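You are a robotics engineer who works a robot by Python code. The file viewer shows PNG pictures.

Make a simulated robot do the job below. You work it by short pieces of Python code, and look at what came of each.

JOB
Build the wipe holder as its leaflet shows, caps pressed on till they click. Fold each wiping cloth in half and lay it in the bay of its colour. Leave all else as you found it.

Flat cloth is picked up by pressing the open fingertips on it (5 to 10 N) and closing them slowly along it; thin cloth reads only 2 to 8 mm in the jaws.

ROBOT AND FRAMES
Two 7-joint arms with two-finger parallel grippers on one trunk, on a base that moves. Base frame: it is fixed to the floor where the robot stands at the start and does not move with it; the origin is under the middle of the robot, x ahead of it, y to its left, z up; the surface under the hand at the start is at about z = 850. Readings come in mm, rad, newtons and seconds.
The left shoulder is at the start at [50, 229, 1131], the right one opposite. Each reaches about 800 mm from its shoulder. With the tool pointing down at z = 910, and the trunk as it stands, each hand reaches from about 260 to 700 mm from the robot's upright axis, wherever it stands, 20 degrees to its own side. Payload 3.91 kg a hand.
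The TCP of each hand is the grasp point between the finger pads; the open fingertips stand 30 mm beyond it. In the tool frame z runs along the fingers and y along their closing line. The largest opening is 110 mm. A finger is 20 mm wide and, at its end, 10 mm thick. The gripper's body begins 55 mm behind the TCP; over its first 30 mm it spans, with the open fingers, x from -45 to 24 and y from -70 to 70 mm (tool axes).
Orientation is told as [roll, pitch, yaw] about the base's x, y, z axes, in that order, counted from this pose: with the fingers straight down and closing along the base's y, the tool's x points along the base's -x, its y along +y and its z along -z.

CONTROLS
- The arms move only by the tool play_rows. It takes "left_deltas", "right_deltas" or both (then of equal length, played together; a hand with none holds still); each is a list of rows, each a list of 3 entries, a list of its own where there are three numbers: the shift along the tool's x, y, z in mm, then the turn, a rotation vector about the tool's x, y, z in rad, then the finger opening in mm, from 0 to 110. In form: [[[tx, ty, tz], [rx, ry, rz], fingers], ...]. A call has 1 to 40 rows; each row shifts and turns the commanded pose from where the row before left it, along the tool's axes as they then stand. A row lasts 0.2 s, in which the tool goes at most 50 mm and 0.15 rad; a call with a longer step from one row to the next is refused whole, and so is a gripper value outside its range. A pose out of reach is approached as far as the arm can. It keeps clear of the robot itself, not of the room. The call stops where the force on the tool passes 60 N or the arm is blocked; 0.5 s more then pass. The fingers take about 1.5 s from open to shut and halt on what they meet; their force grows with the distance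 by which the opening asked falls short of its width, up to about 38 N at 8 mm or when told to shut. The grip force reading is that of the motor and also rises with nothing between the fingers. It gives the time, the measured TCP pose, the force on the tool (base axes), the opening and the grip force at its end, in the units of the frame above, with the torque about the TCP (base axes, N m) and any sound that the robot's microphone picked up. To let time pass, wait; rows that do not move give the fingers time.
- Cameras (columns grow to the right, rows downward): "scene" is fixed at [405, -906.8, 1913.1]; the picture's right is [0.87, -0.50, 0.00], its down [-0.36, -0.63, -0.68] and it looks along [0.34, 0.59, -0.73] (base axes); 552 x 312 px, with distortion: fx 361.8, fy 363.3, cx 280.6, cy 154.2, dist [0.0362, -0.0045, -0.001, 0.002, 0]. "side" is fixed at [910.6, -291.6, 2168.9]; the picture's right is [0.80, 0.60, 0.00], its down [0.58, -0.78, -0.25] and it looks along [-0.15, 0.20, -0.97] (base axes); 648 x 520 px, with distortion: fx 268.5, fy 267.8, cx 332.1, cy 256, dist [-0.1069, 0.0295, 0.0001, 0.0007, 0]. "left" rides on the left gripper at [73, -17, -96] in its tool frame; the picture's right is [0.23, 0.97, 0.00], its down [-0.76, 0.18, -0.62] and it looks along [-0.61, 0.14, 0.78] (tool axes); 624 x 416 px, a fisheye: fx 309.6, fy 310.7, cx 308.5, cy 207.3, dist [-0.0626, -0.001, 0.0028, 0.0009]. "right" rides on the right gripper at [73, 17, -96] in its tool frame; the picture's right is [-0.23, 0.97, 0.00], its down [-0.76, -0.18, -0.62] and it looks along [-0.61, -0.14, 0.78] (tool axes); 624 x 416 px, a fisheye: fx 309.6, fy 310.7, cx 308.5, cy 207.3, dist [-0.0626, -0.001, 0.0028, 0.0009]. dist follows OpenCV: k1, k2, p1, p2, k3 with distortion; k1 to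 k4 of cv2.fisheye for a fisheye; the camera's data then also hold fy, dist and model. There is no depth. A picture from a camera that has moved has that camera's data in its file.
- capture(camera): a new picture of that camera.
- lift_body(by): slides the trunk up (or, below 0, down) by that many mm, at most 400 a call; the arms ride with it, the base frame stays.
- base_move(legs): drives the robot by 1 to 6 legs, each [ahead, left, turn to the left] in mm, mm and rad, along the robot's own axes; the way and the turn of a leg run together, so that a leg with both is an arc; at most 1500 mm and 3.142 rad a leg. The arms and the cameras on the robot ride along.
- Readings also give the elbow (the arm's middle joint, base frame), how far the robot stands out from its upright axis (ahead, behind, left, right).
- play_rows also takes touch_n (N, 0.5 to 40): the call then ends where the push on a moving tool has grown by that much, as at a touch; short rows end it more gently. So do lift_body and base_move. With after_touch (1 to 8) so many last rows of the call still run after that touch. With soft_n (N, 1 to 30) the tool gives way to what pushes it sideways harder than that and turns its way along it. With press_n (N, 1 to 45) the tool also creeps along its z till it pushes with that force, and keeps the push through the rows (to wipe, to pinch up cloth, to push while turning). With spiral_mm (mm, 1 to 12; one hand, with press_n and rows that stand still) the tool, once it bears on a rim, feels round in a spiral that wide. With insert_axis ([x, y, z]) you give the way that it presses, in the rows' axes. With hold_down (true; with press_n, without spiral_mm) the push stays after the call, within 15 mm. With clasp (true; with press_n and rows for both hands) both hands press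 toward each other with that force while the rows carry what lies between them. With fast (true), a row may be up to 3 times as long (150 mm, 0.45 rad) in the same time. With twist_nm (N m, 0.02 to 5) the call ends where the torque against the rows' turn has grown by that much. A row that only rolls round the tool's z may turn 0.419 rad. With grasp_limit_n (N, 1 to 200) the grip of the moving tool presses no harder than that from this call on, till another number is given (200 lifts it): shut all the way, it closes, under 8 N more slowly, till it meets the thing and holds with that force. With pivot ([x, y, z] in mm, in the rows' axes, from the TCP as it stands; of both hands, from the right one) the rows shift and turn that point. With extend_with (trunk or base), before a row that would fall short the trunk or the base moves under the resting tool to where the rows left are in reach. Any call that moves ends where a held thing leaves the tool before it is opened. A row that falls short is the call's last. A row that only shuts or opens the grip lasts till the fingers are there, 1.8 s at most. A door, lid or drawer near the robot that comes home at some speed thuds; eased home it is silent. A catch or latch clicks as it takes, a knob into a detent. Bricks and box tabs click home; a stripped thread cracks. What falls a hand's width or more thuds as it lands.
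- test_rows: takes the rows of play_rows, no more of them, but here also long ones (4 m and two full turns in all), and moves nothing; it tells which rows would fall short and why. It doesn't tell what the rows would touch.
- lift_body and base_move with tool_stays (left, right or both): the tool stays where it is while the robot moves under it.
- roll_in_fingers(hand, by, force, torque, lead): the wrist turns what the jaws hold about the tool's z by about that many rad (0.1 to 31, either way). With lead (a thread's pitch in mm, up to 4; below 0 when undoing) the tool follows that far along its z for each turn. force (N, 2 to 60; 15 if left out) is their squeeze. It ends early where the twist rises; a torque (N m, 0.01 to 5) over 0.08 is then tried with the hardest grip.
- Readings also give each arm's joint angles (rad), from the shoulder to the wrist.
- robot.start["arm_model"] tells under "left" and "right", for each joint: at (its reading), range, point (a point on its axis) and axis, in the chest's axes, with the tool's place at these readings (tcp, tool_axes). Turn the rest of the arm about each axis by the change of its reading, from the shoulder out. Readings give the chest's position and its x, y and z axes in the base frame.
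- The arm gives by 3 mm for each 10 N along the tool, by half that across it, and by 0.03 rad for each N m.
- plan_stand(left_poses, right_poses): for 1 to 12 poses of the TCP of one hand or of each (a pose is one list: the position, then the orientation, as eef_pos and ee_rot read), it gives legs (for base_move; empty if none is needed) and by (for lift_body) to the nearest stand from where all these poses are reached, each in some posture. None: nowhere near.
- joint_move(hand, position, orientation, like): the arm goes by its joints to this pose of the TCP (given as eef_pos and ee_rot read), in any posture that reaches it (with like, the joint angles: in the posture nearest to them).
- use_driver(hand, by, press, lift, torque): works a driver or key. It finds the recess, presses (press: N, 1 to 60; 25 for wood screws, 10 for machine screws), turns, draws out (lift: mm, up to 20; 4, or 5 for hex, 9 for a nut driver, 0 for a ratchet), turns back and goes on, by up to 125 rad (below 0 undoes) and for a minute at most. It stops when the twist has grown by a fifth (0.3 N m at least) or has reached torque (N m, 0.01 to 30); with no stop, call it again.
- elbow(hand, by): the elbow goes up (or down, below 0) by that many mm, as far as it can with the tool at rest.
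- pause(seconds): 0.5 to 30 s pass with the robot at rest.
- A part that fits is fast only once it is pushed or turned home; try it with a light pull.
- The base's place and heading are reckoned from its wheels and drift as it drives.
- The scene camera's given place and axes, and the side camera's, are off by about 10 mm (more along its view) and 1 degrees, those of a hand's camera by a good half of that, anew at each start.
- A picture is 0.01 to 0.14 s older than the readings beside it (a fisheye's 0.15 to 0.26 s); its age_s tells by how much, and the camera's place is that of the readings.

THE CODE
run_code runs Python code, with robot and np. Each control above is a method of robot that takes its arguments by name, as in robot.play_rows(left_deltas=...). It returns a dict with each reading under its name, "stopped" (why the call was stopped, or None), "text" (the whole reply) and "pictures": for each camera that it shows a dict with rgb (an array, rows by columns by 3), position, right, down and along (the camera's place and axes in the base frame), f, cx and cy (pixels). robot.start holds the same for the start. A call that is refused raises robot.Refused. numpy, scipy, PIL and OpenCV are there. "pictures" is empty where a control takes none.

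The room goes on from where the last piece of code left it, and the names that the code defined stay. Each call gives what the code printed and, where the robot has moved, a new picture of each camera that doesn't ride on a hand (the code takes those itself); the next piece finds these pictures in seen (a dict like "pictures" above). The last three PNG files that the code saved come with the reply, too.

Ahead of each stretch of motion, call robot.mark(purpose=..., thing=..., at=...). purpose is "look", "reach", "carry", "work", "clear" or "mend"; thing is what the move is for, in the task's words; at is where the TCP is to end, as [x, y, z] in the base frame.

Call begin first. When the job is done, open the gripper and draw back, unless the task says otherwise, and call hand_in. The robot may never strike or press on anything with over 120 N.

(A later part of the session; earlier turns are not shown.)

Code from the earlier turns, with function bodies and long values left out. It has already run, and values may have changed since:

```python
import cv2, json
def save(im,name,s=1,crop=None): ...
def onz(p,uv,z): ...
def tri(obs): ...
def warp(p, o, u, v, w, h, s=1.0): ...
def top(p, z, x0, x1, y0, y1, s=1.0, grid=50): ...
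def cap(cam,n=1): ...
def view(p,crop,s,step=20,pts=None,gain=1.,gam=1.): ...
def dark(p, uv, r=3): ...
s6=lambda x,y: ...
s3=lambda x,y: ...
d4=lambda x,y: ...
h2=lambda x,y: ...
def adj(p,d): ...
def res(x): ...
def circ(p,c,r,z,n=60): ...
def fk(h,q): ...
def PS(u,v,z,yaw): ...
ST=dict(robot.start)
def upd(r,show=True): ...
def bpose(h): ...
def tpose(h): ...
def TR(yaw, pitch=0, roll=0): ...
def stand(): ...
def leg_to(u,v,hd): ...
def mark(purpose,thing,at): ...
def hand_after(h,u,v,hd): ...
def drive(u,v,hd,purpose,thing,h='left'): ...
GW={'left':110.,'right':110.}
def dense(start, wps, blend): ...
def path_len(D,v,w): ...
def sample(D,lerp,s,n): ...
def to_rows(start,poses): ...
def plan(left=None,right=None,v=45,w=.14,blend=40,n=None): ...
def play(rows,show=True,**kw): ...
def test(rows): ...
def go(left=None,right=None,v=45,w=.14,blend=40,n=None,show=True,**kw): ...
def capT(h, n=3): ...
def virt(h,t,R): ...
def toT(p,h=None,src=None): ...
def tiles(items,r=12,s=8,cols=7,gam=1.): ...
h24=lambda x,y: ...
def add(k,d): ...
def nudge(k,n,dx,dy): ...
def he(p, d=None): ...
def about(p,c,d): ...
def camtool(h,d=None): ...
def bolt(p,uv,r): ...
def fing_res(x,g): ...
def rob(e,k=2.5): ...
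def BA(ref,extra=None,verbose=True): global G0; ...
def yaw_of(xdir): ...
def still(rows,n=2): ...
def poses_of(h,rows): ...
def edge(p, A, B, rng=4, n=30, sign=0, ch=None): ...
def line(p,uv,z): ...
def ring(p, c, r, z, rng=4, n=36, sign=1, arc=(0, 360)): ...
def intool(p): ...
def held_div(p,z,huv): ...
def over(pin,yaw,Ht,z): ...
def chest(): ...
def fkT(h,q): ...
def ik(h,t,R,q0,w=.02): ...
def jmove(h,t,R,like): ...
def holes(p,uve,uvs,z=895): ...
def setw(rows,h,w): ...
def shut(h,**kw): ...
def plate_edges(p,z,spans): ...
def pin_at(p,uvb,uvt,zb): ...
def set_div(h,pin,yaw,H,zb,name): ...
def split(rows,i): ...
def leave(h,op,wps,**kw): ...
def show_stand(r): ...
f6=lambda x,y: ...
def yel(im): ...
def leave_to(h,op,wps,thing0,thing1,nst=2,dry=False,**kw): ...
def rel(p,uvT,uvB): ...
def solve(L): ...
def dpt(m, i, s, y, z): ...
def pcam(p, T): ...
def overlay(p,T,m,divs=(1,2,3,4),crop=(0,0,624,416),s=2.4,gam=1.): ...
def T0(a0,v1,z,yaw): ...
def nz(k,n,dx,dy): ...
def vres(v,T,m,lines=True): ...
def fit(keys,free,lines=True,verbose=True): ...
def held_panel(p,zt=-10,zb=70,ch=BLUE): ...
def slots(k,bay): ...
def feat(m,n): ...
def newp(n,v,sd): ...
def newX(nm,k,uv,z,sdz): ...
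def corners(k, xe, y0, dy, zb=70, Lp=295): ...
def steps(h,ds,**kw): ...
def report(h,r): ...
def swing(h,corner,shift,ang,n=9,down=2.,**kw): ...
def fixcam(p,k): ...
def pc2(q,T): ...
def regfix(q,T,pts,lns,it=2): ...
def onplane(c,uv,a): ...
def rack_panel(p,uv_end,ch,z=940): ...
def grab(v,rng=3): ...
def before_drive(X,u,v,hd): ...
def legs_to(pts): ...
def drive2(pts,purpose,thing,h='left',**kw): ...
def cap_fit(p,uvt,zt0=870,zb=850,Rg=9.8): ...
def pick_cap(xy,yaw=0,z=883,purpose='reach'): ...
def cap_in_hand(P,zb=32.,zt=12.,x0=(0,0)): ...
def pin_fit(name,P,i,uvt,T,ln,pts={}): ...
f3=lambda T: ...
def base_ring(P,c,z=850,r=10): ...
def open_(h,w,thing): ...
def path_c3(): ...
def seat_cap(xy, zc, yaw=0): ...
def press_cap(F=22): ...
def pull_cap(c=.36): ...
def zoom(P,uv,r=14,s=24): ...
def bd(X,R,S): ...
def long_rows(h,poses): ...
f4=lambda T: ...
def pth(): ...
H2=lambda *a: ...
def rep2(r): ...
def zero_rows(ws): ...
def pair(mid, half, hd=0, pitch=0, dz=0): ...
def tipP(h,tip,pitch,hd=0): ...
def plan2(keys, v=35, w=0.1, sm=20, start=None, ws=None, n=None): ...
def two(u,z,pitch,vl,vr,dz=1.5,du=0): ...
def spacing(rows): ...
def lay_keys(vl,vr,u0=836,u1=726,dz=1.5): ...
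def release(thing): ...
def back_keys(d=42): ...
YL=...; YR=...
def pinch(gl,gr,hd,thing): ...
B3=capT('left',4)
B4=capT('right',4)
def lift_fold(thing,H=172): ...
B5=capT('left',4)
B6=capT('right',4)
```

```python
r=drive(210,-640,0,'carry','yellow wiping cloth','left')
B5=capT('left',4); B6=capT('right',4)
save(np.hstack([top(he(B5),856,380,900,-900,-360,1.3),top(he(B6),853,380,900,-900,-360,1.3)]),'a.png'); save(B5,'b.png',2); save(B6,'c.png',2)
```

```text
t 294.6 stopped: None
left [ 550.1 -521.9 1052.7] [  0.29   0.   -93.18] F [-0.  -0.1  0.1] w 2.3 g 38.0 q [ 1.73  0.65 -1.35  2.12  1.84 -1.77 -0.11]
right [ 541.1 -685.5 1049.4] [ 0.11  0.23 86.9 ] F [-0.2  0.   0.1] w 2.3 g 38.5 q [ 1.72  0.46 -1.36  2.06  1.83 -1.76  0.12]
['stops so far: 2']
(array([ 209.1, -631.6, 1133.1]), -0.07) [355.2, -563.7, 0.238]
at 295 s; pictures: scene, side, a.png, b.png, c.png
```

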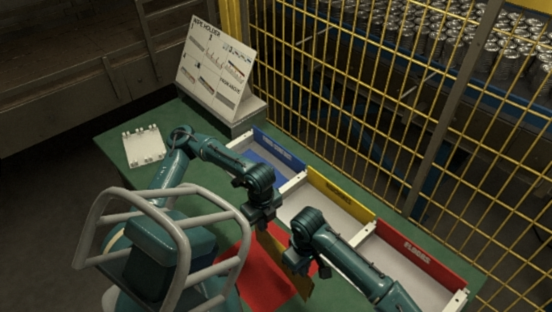

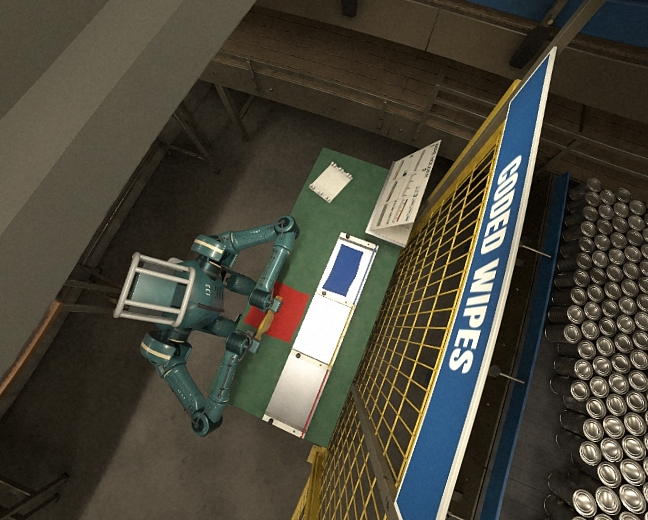

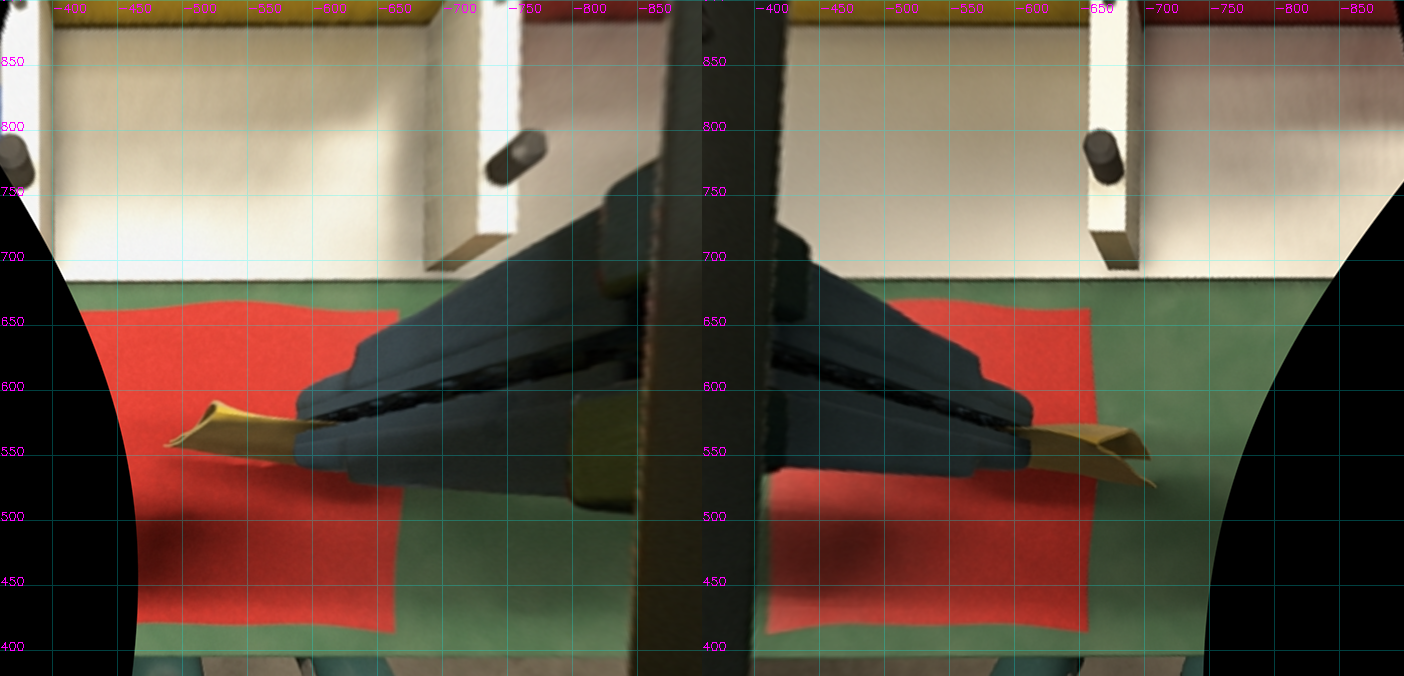

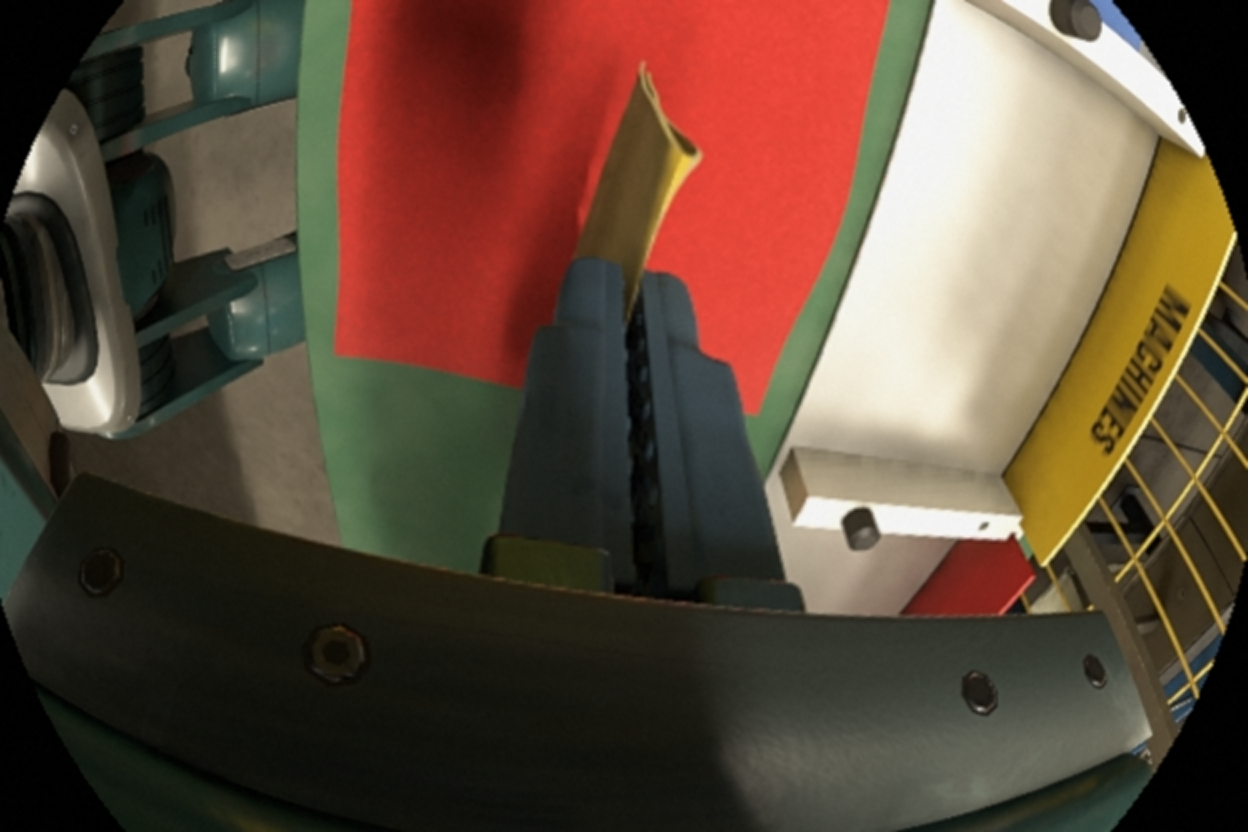

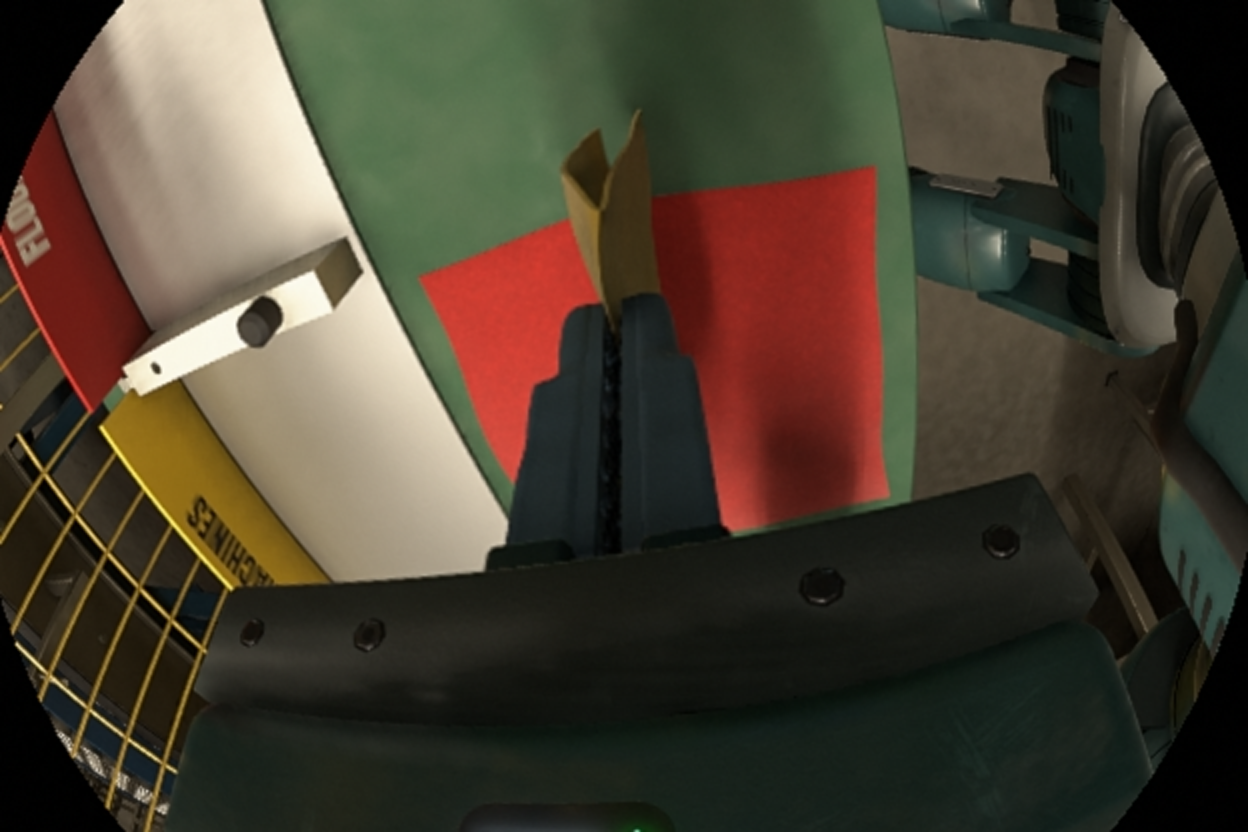

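```python
vl,vr=-462,-625
k2=[two(680,1024,15,vl,vr),two(800,1014,30,vl,vr),two(837,992,35,vl,vr)]
rows=plan2(k2,v=36,w=.1); print(*spacing(rows)); t=test(rows)
if 'every row is in reach' in t['text']:
    mark('carry','yellow wiping cloth',k2[-1][0][0]); r=play(still(rows,3),show=False); rep2(r)
    B5=capT('left',4); B6=capT('right',4); save(B5,'a.png',2); save(B6,'b.png',2)
```

```text
[163.8 163.6 163.4 163.2 163.1 163.  163.  163.  163.  163. ] [[ 561. -597. 1021.]
 [ 592. -583. 1022.]
 [ 623. -569. 1023.]
 [ 654. -555. 1023.]
 [ 686. -546. 1023.]
 [ 721. -544. 1020.]
 [ 756. -544. 1017.]
 [ 791. -544. 1013.]
 [ 822. -544. 1000.]
 [ 837. -544.  992.]]
test 10 rows: every row is in reach
None [ 819.5 -462.4 1017.8] [ 35.01   0.   -90.03] F [ 0.1 -0.  -0.1] T [-0.01  0.03 -0.02] 2.3 []
None [ 819.4 -625.2 1015.5] [-35.12   0.23  90.11] F [-0.1  0.1 -0.1] T [-0.02  0.01 -0.01] 2.3 []
at 298 s; pictures: scene, side, a.png, b.png
```

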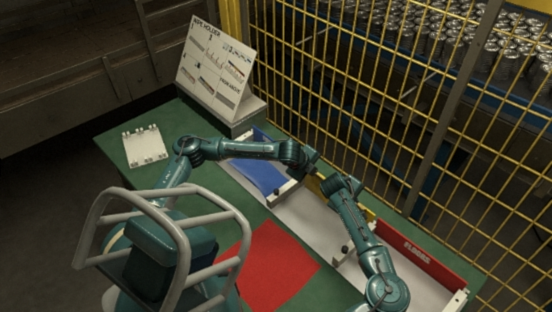

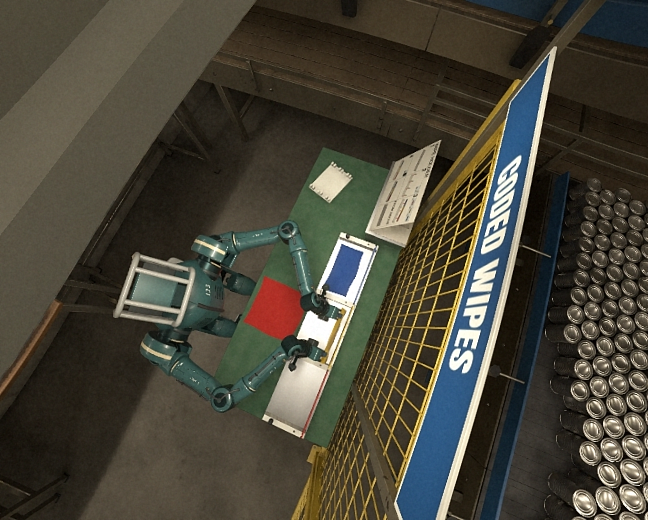

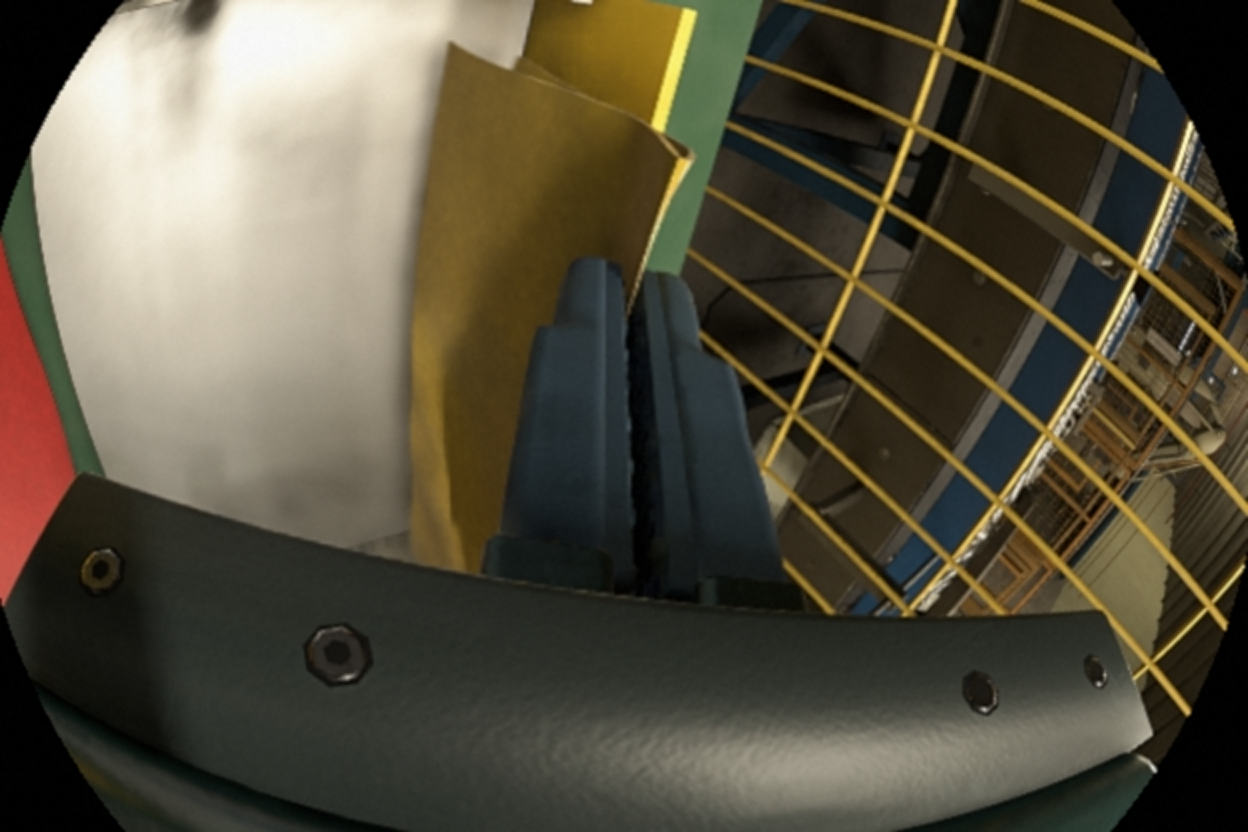

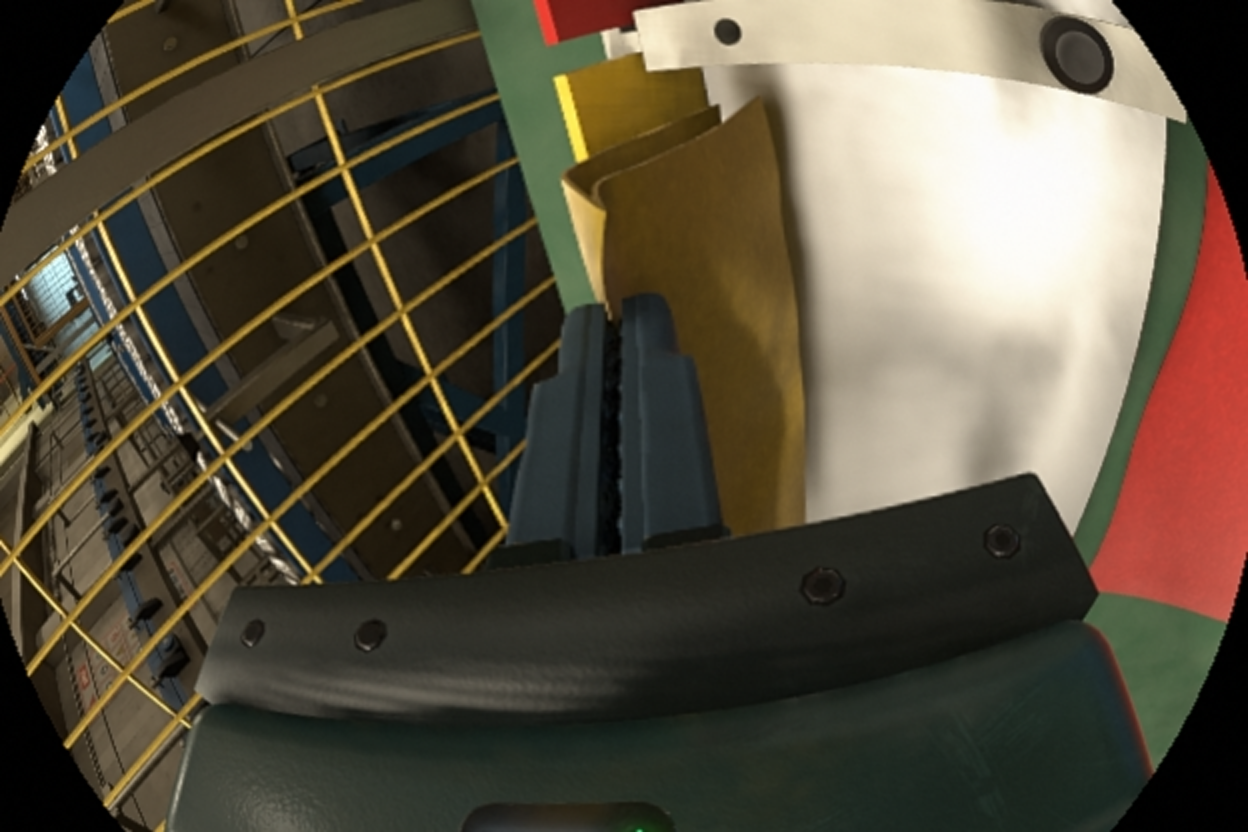

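```python
z=883
print('L corners',onz(he(B5),H2((448,40),(520,57)),z).round(1),'R corners',onz(he(B6),H2((762,96),(717,104)),z).round(1))
print('div2',onz(he(B5),H2((590,3),(110,8)),900).round(1),'panel foot',onz(he(B5),H2((527,35)),855).round(1),'front',onz(he(B5),H2((52,300)),855).round(1))
print('div3',onz(he(B6),H2((646,71),(900,70),(1165,119)),900).round(1),'panel foot',onz(he(B6),H2((705,88)),855).round(1),'front',onz(he(B6),H2((1156,250)),855).round(1))
```

```text
L corners [[ 836.2 -423.1  883. ]
 [ 863.7 -427.7  883. ]] R corners [[ 841.6 -659.4  883. ]
 [ 860.3 -656.6  883. ]]
div2 [[ 875.1 -403.6  900. ]
 [ 727.  -402.3  900. ]] panel foot [[ 879.6 -421.5  855. ]] front [[ 686.5 -503.8  855. ]]
div3 [[ 876.6 -674.5  900. ]
 [ 786.6 -672.7  900. ]
 [ 700.4 -672.4  900. ]] panel foot [[ 879.5 -658.5  855. ]] front [[ 687.2 -614.2  855. ]]
at 298 s; pictures: none, as the robot has not moved
```

```python
vl,vr=-459.5,-622.5
K=lay_keys(vl,vr,837,727); rows=plan2(K,v=14,w=.1,sm=5); t=test(rows)
if 'every row is in reach' in t['text']:
    mark('work','yellow wiping cloth',K[-1][0][0]); r=play(still(rows,1),show=False); rep2(r)
    B7=capT('left',4); B8=capT('right',4); save(B7,'a.png',2); save(B8,'b.png',2)
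```

```text
test 14 rows: every row is in reach
None [ 706.  -459.7  898. ] [ 44.98   0.   -89.91] F [-0.1  0.2  0. ] T [-0.03  0.02 -0.04] 2.3 []
None [ 705.6 -622.4  895. ] [-44.81  -0.4   89.94] F [ 0.1  0.1 -0.3] T [-0.01  0.02  0.  ] 2.3 []
at 303 s; pictures: scene, side, a.png, b.png
```

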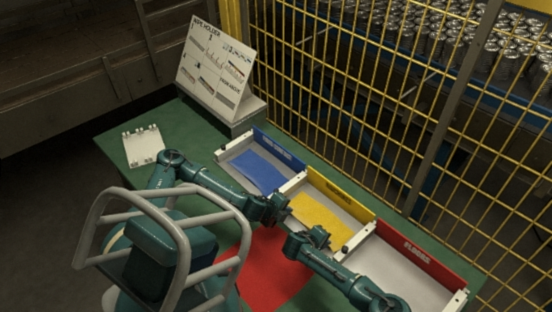

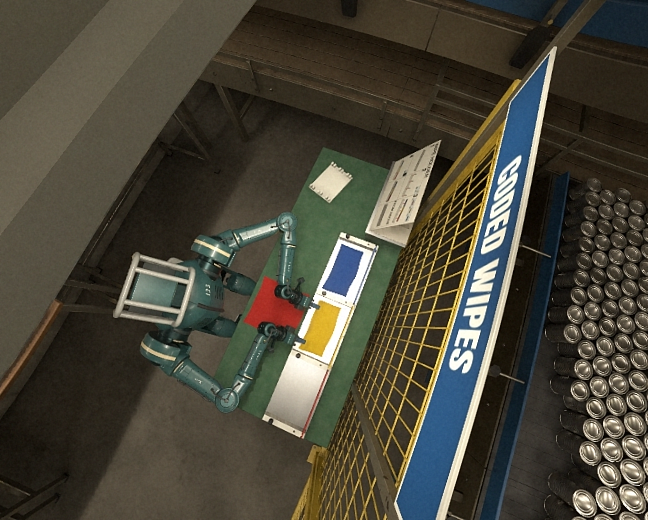

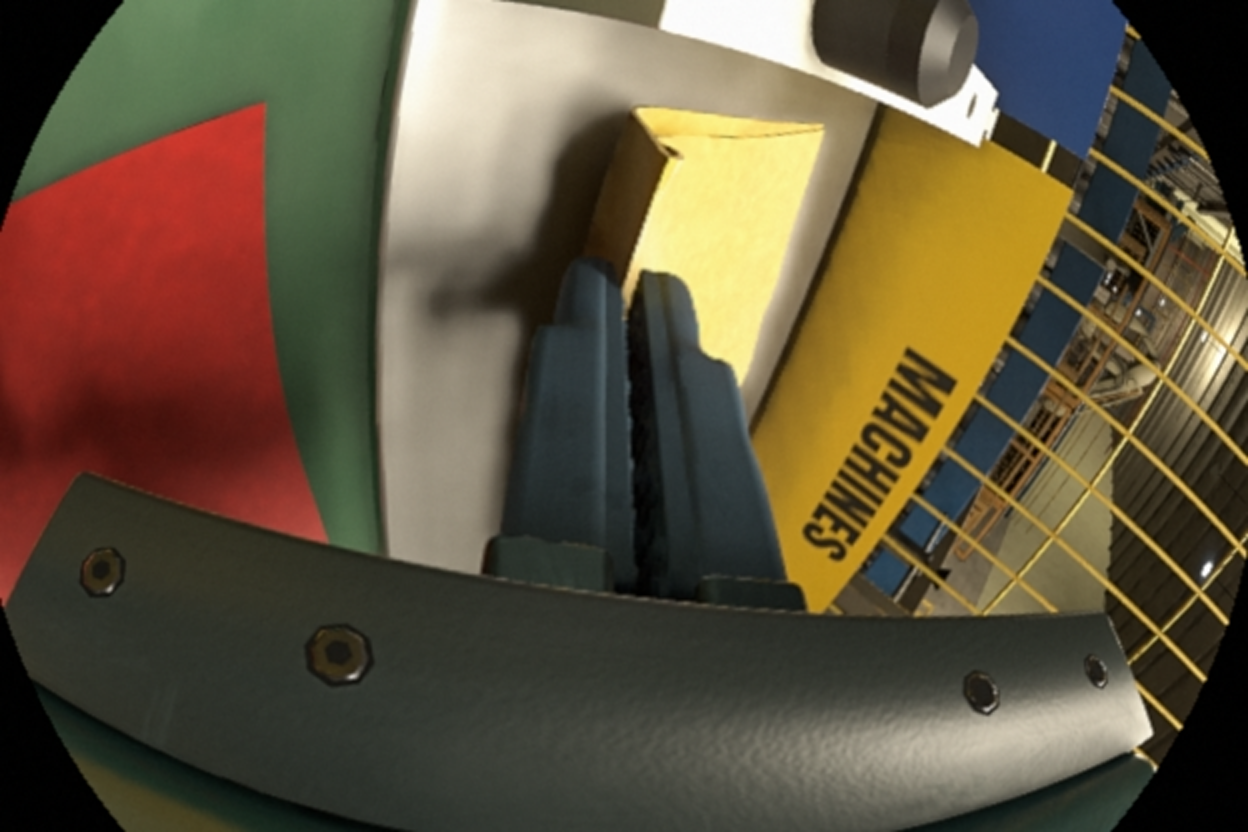

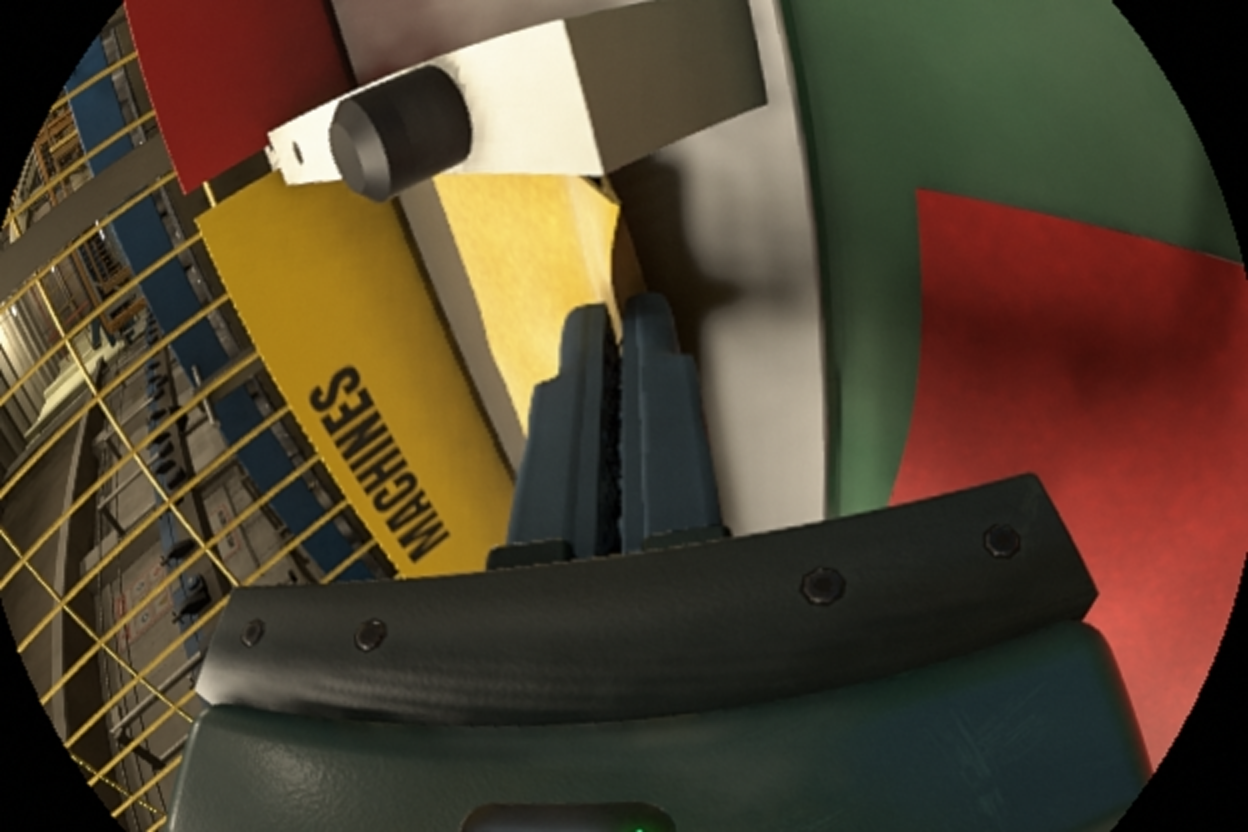

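```python
hd=0
hov=((np.array([540,-457,940.]),TR(-90+hd)),(np.array([540,-624,937.]),TR(90+hd)))
t=test(plan2([back_keys(),hov],v=35,w=.12))
if 'every row is in reach' in t['text']:
    release('yellow wiping cloth')
    bk=back_keys(); rows=plan2([back_keys(15),bk,hov],v=26,w=.12,sm=8,ws=[16,18,50]); 
    mark('reach','red wiping cloth',[540,-457,883]); r=play(still(rows,2),show=False); rep2(r)
    YL=capT('left',4); YR=capT('right',4); save(YL,'a.png',2); save(YR,'b.png',2)
    save(np.hstack([top(he(YL),855,380,900,-730,-350,1.8),top(he(YR),852,380,900,-730,-350,1.8)]),'c.png')
```

```text
test 9 rows: every row is in reach
None [ 706.  -459.7  898. ] [ 44.92   0.   -89.91] F [0.  0.2 0. ] T [-0.02 -0.01 -0.04] 16.1 []
None [ 705.5 -622.5  894.8] [-44.69  -0.4   89.94] F [ 0.1  0.1 -0.3] T [-0.   -0.01  0.  ] 16.1 []
None [ 539.7 -457.1  939.7] [  0.     0.11 -89.97] F [-0.1 -0.3  0.3] T [ 0.03 -0.02  0.  ] 50.6 []
None [ 540.4 -623.1  936.7] [ 0.    0.23 90.  ] F [-0.1  0.   0. ] T [-0.   -0.02  0.01] 51.1 []
at 306 s; pictures: scene, side, a.png, b.png, c.png
```

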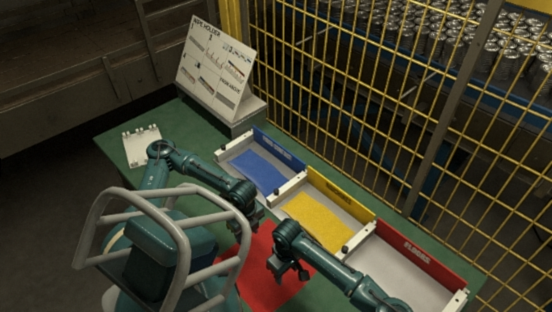

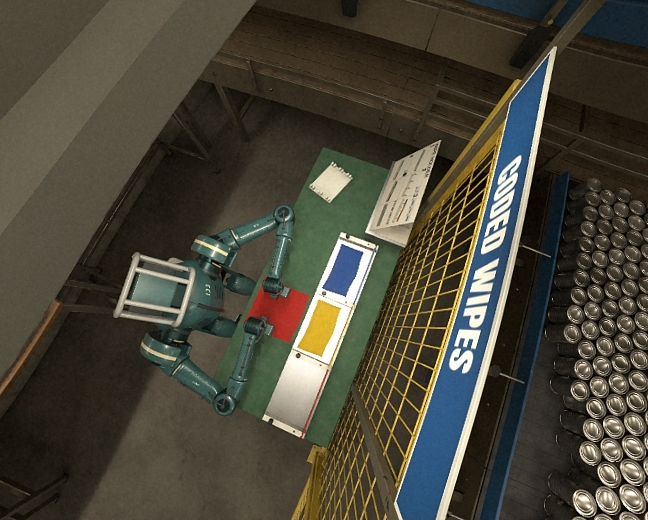

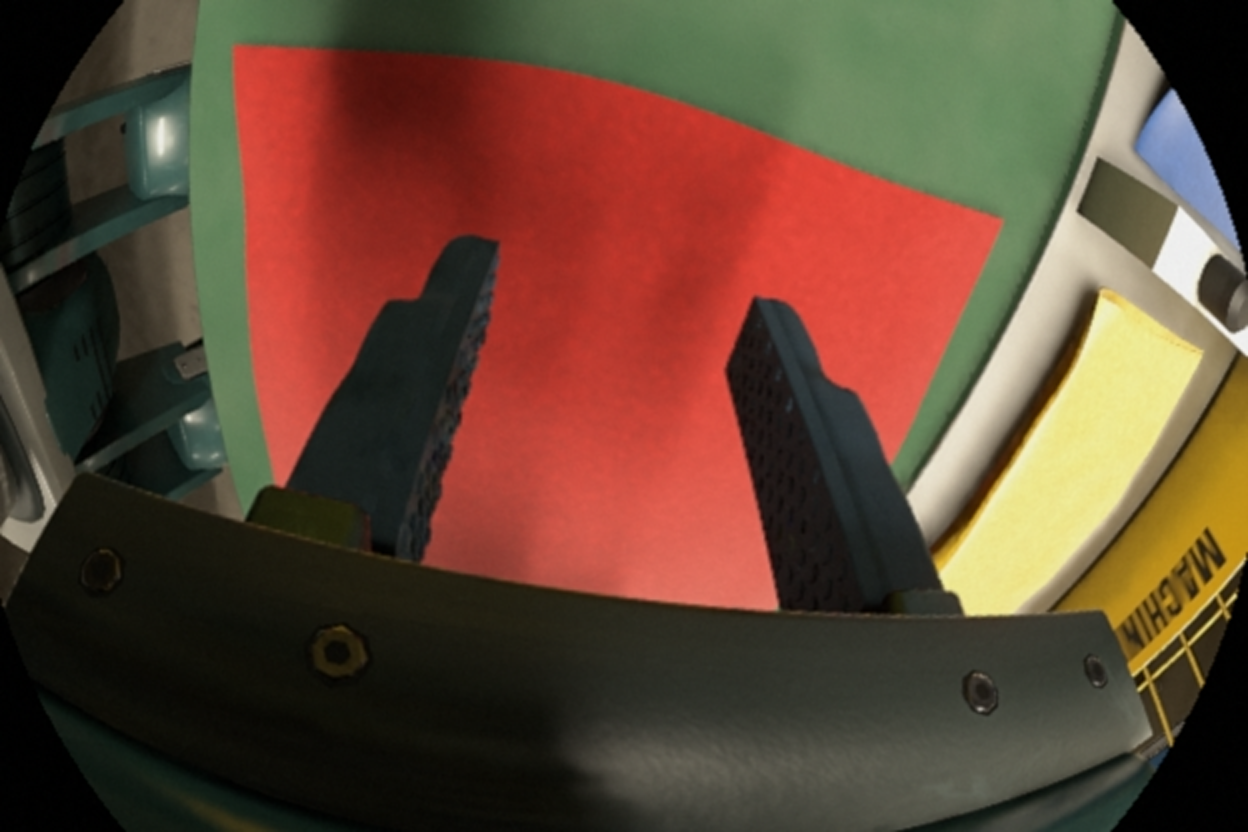

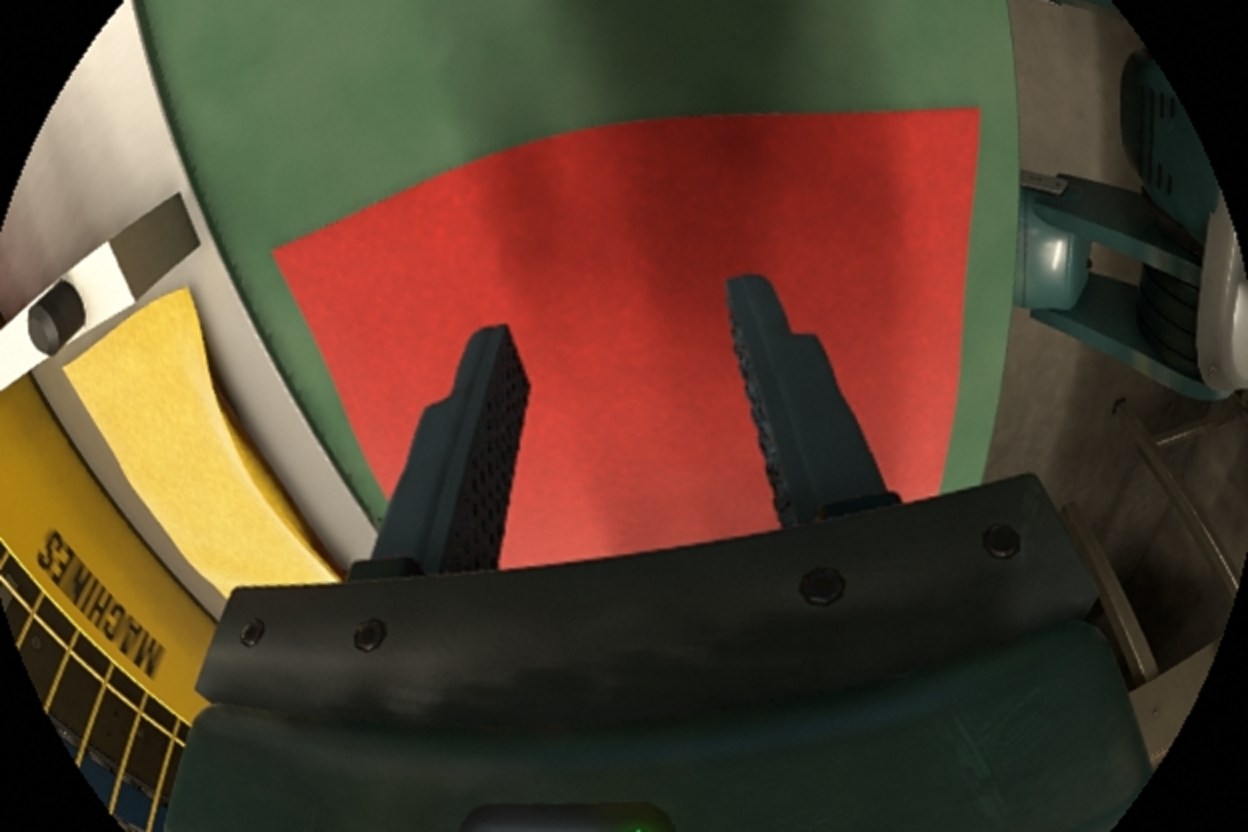

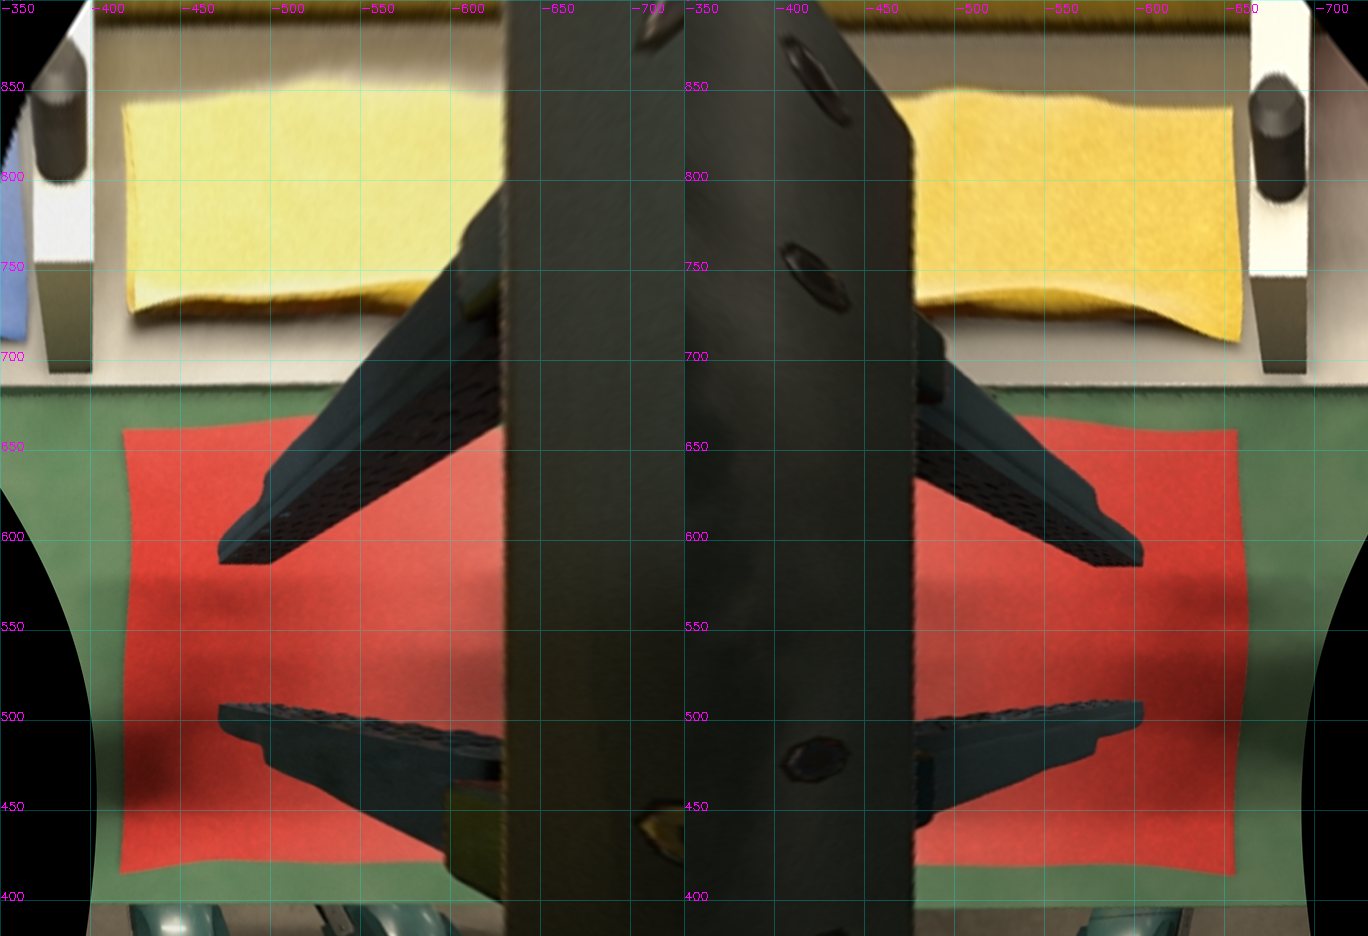

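```python
pinch([540,-457,887.5],[538.5,-624,884.5],-.4,'red wiping cloth')
B3=capT('left',4); B4=capT('right',4); save(B3,'a.png',2); save(B4,'b.png',2)
```

```text
None [ 540.3 -456.9  887.7] [  0.     0.11 -90.48] F [-0.1  0.   0.1] T [-0.01 -0.01  0.  ] 50.6 []
None [ 538.6 -623.9  883.9] [-0.11  0.23 89.6 ] F [-0.   0.3  0.1] T [-0.05 -0.02  0.01] 51.1 []
None [ 539.9 -456.9  883.1] [  0.4   -0.23 -90.37] F [-1.4  1.2  8.5] T [ 0.09 -0.05  0.03] 49.7 []
None [ 537.4 -624.   880.6] [-0.34 -0.17 89.6 ] F [-0.8 -0.5  7.7] T [-0.05  0.1   0.02] 48.5 []
stopped in row 5 (right hand): the held thing left the tool; the commanded pose is now the measured one [ 540.5 -456.9  883.4] [  0.4    0.   -90.48] F [-0.3 -0.2  0.6] T [ 0.01 -0.05  0.  ] 29.2 []
stopped in row 5 (right hand): the held thing left the tool; the commanded pose is now the measured one [ 538.3 -624.2  881. ] [ 0.    0.   89.71] F [0.  0.  0.4] T [ 0.01 -0.03  0.01] 29.2 []
0.3 0.1 310.9
at 311 s; pictures: scene, side, a.png, b.png
```

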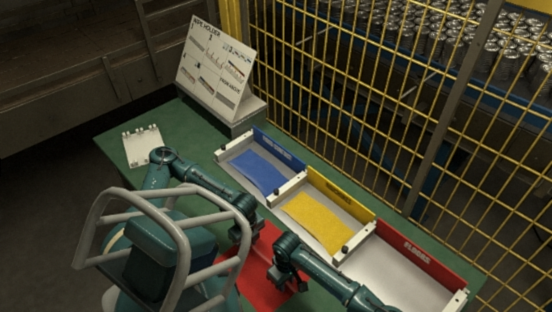

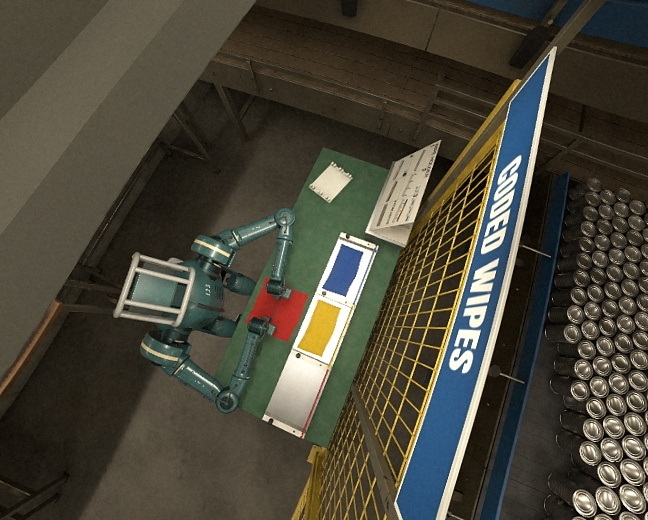

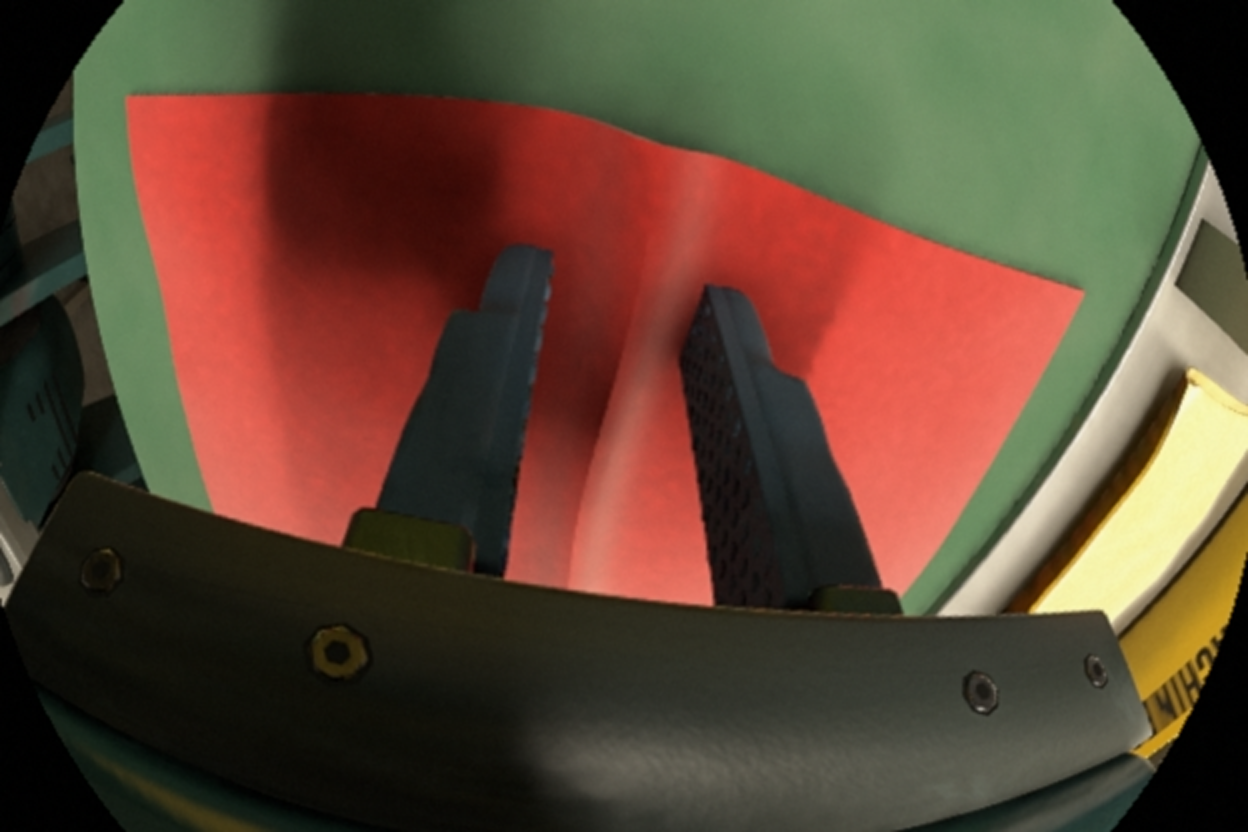

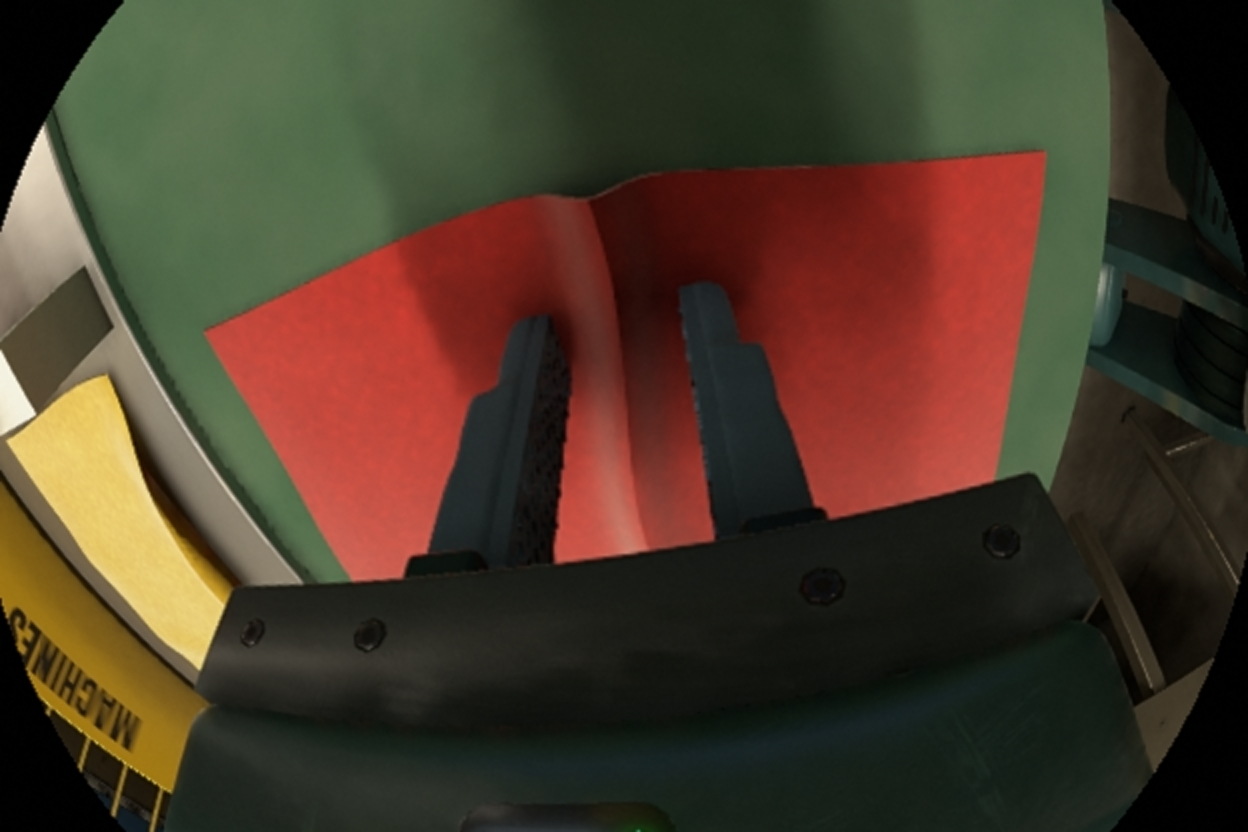

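```python
GW['left']=GW['right']=30
mark('work','red wiping cloth',tpose('left')[0])
r=play(zero_rows([30,30,30]),show=False,press_n=7); rep2(r)
if not r['stopped']:
    r=play(zero_rows([26,22,18,14,0]),show=False,press_n=7); rep2(r); print(ST['left_gripper_force'],ST['right_gripper_force'],ST['time'])
B3=capT('left',4); B4=capT('right',4); save(B3,'a.png',2); save(B4,'b.png',2)
```

```text
None [ 540.5 -456.9  883.1] [  0.46   0.   -90.48] F [-0.6  0.5  7.8] T [ 0.03 -0.01 -0.01] 29.2 []
None [ 538.2 -624.2  880.7] [-0.11 -0.11 89.71] F [-0.4 -0.6  7.8] T [-0.02 -0.09  0.  ] 29.2 []
None [ 541.2 -457.1  882.9] [  0.4    0.17 -90.71] F [0.4 0.6 7.5] T [ 0.   -0.04  0.  ] 2.3 []
None [ 539.2 -624.   880.6] [-0.06 -0.11 89.54] F [ 0.1 -0.5  7.1] T [-0.05 -0.03 -0.04] 2.3 []
37.7 37.9 313.6
at 314 s; pictures: scene, side, a.png, b.png
```

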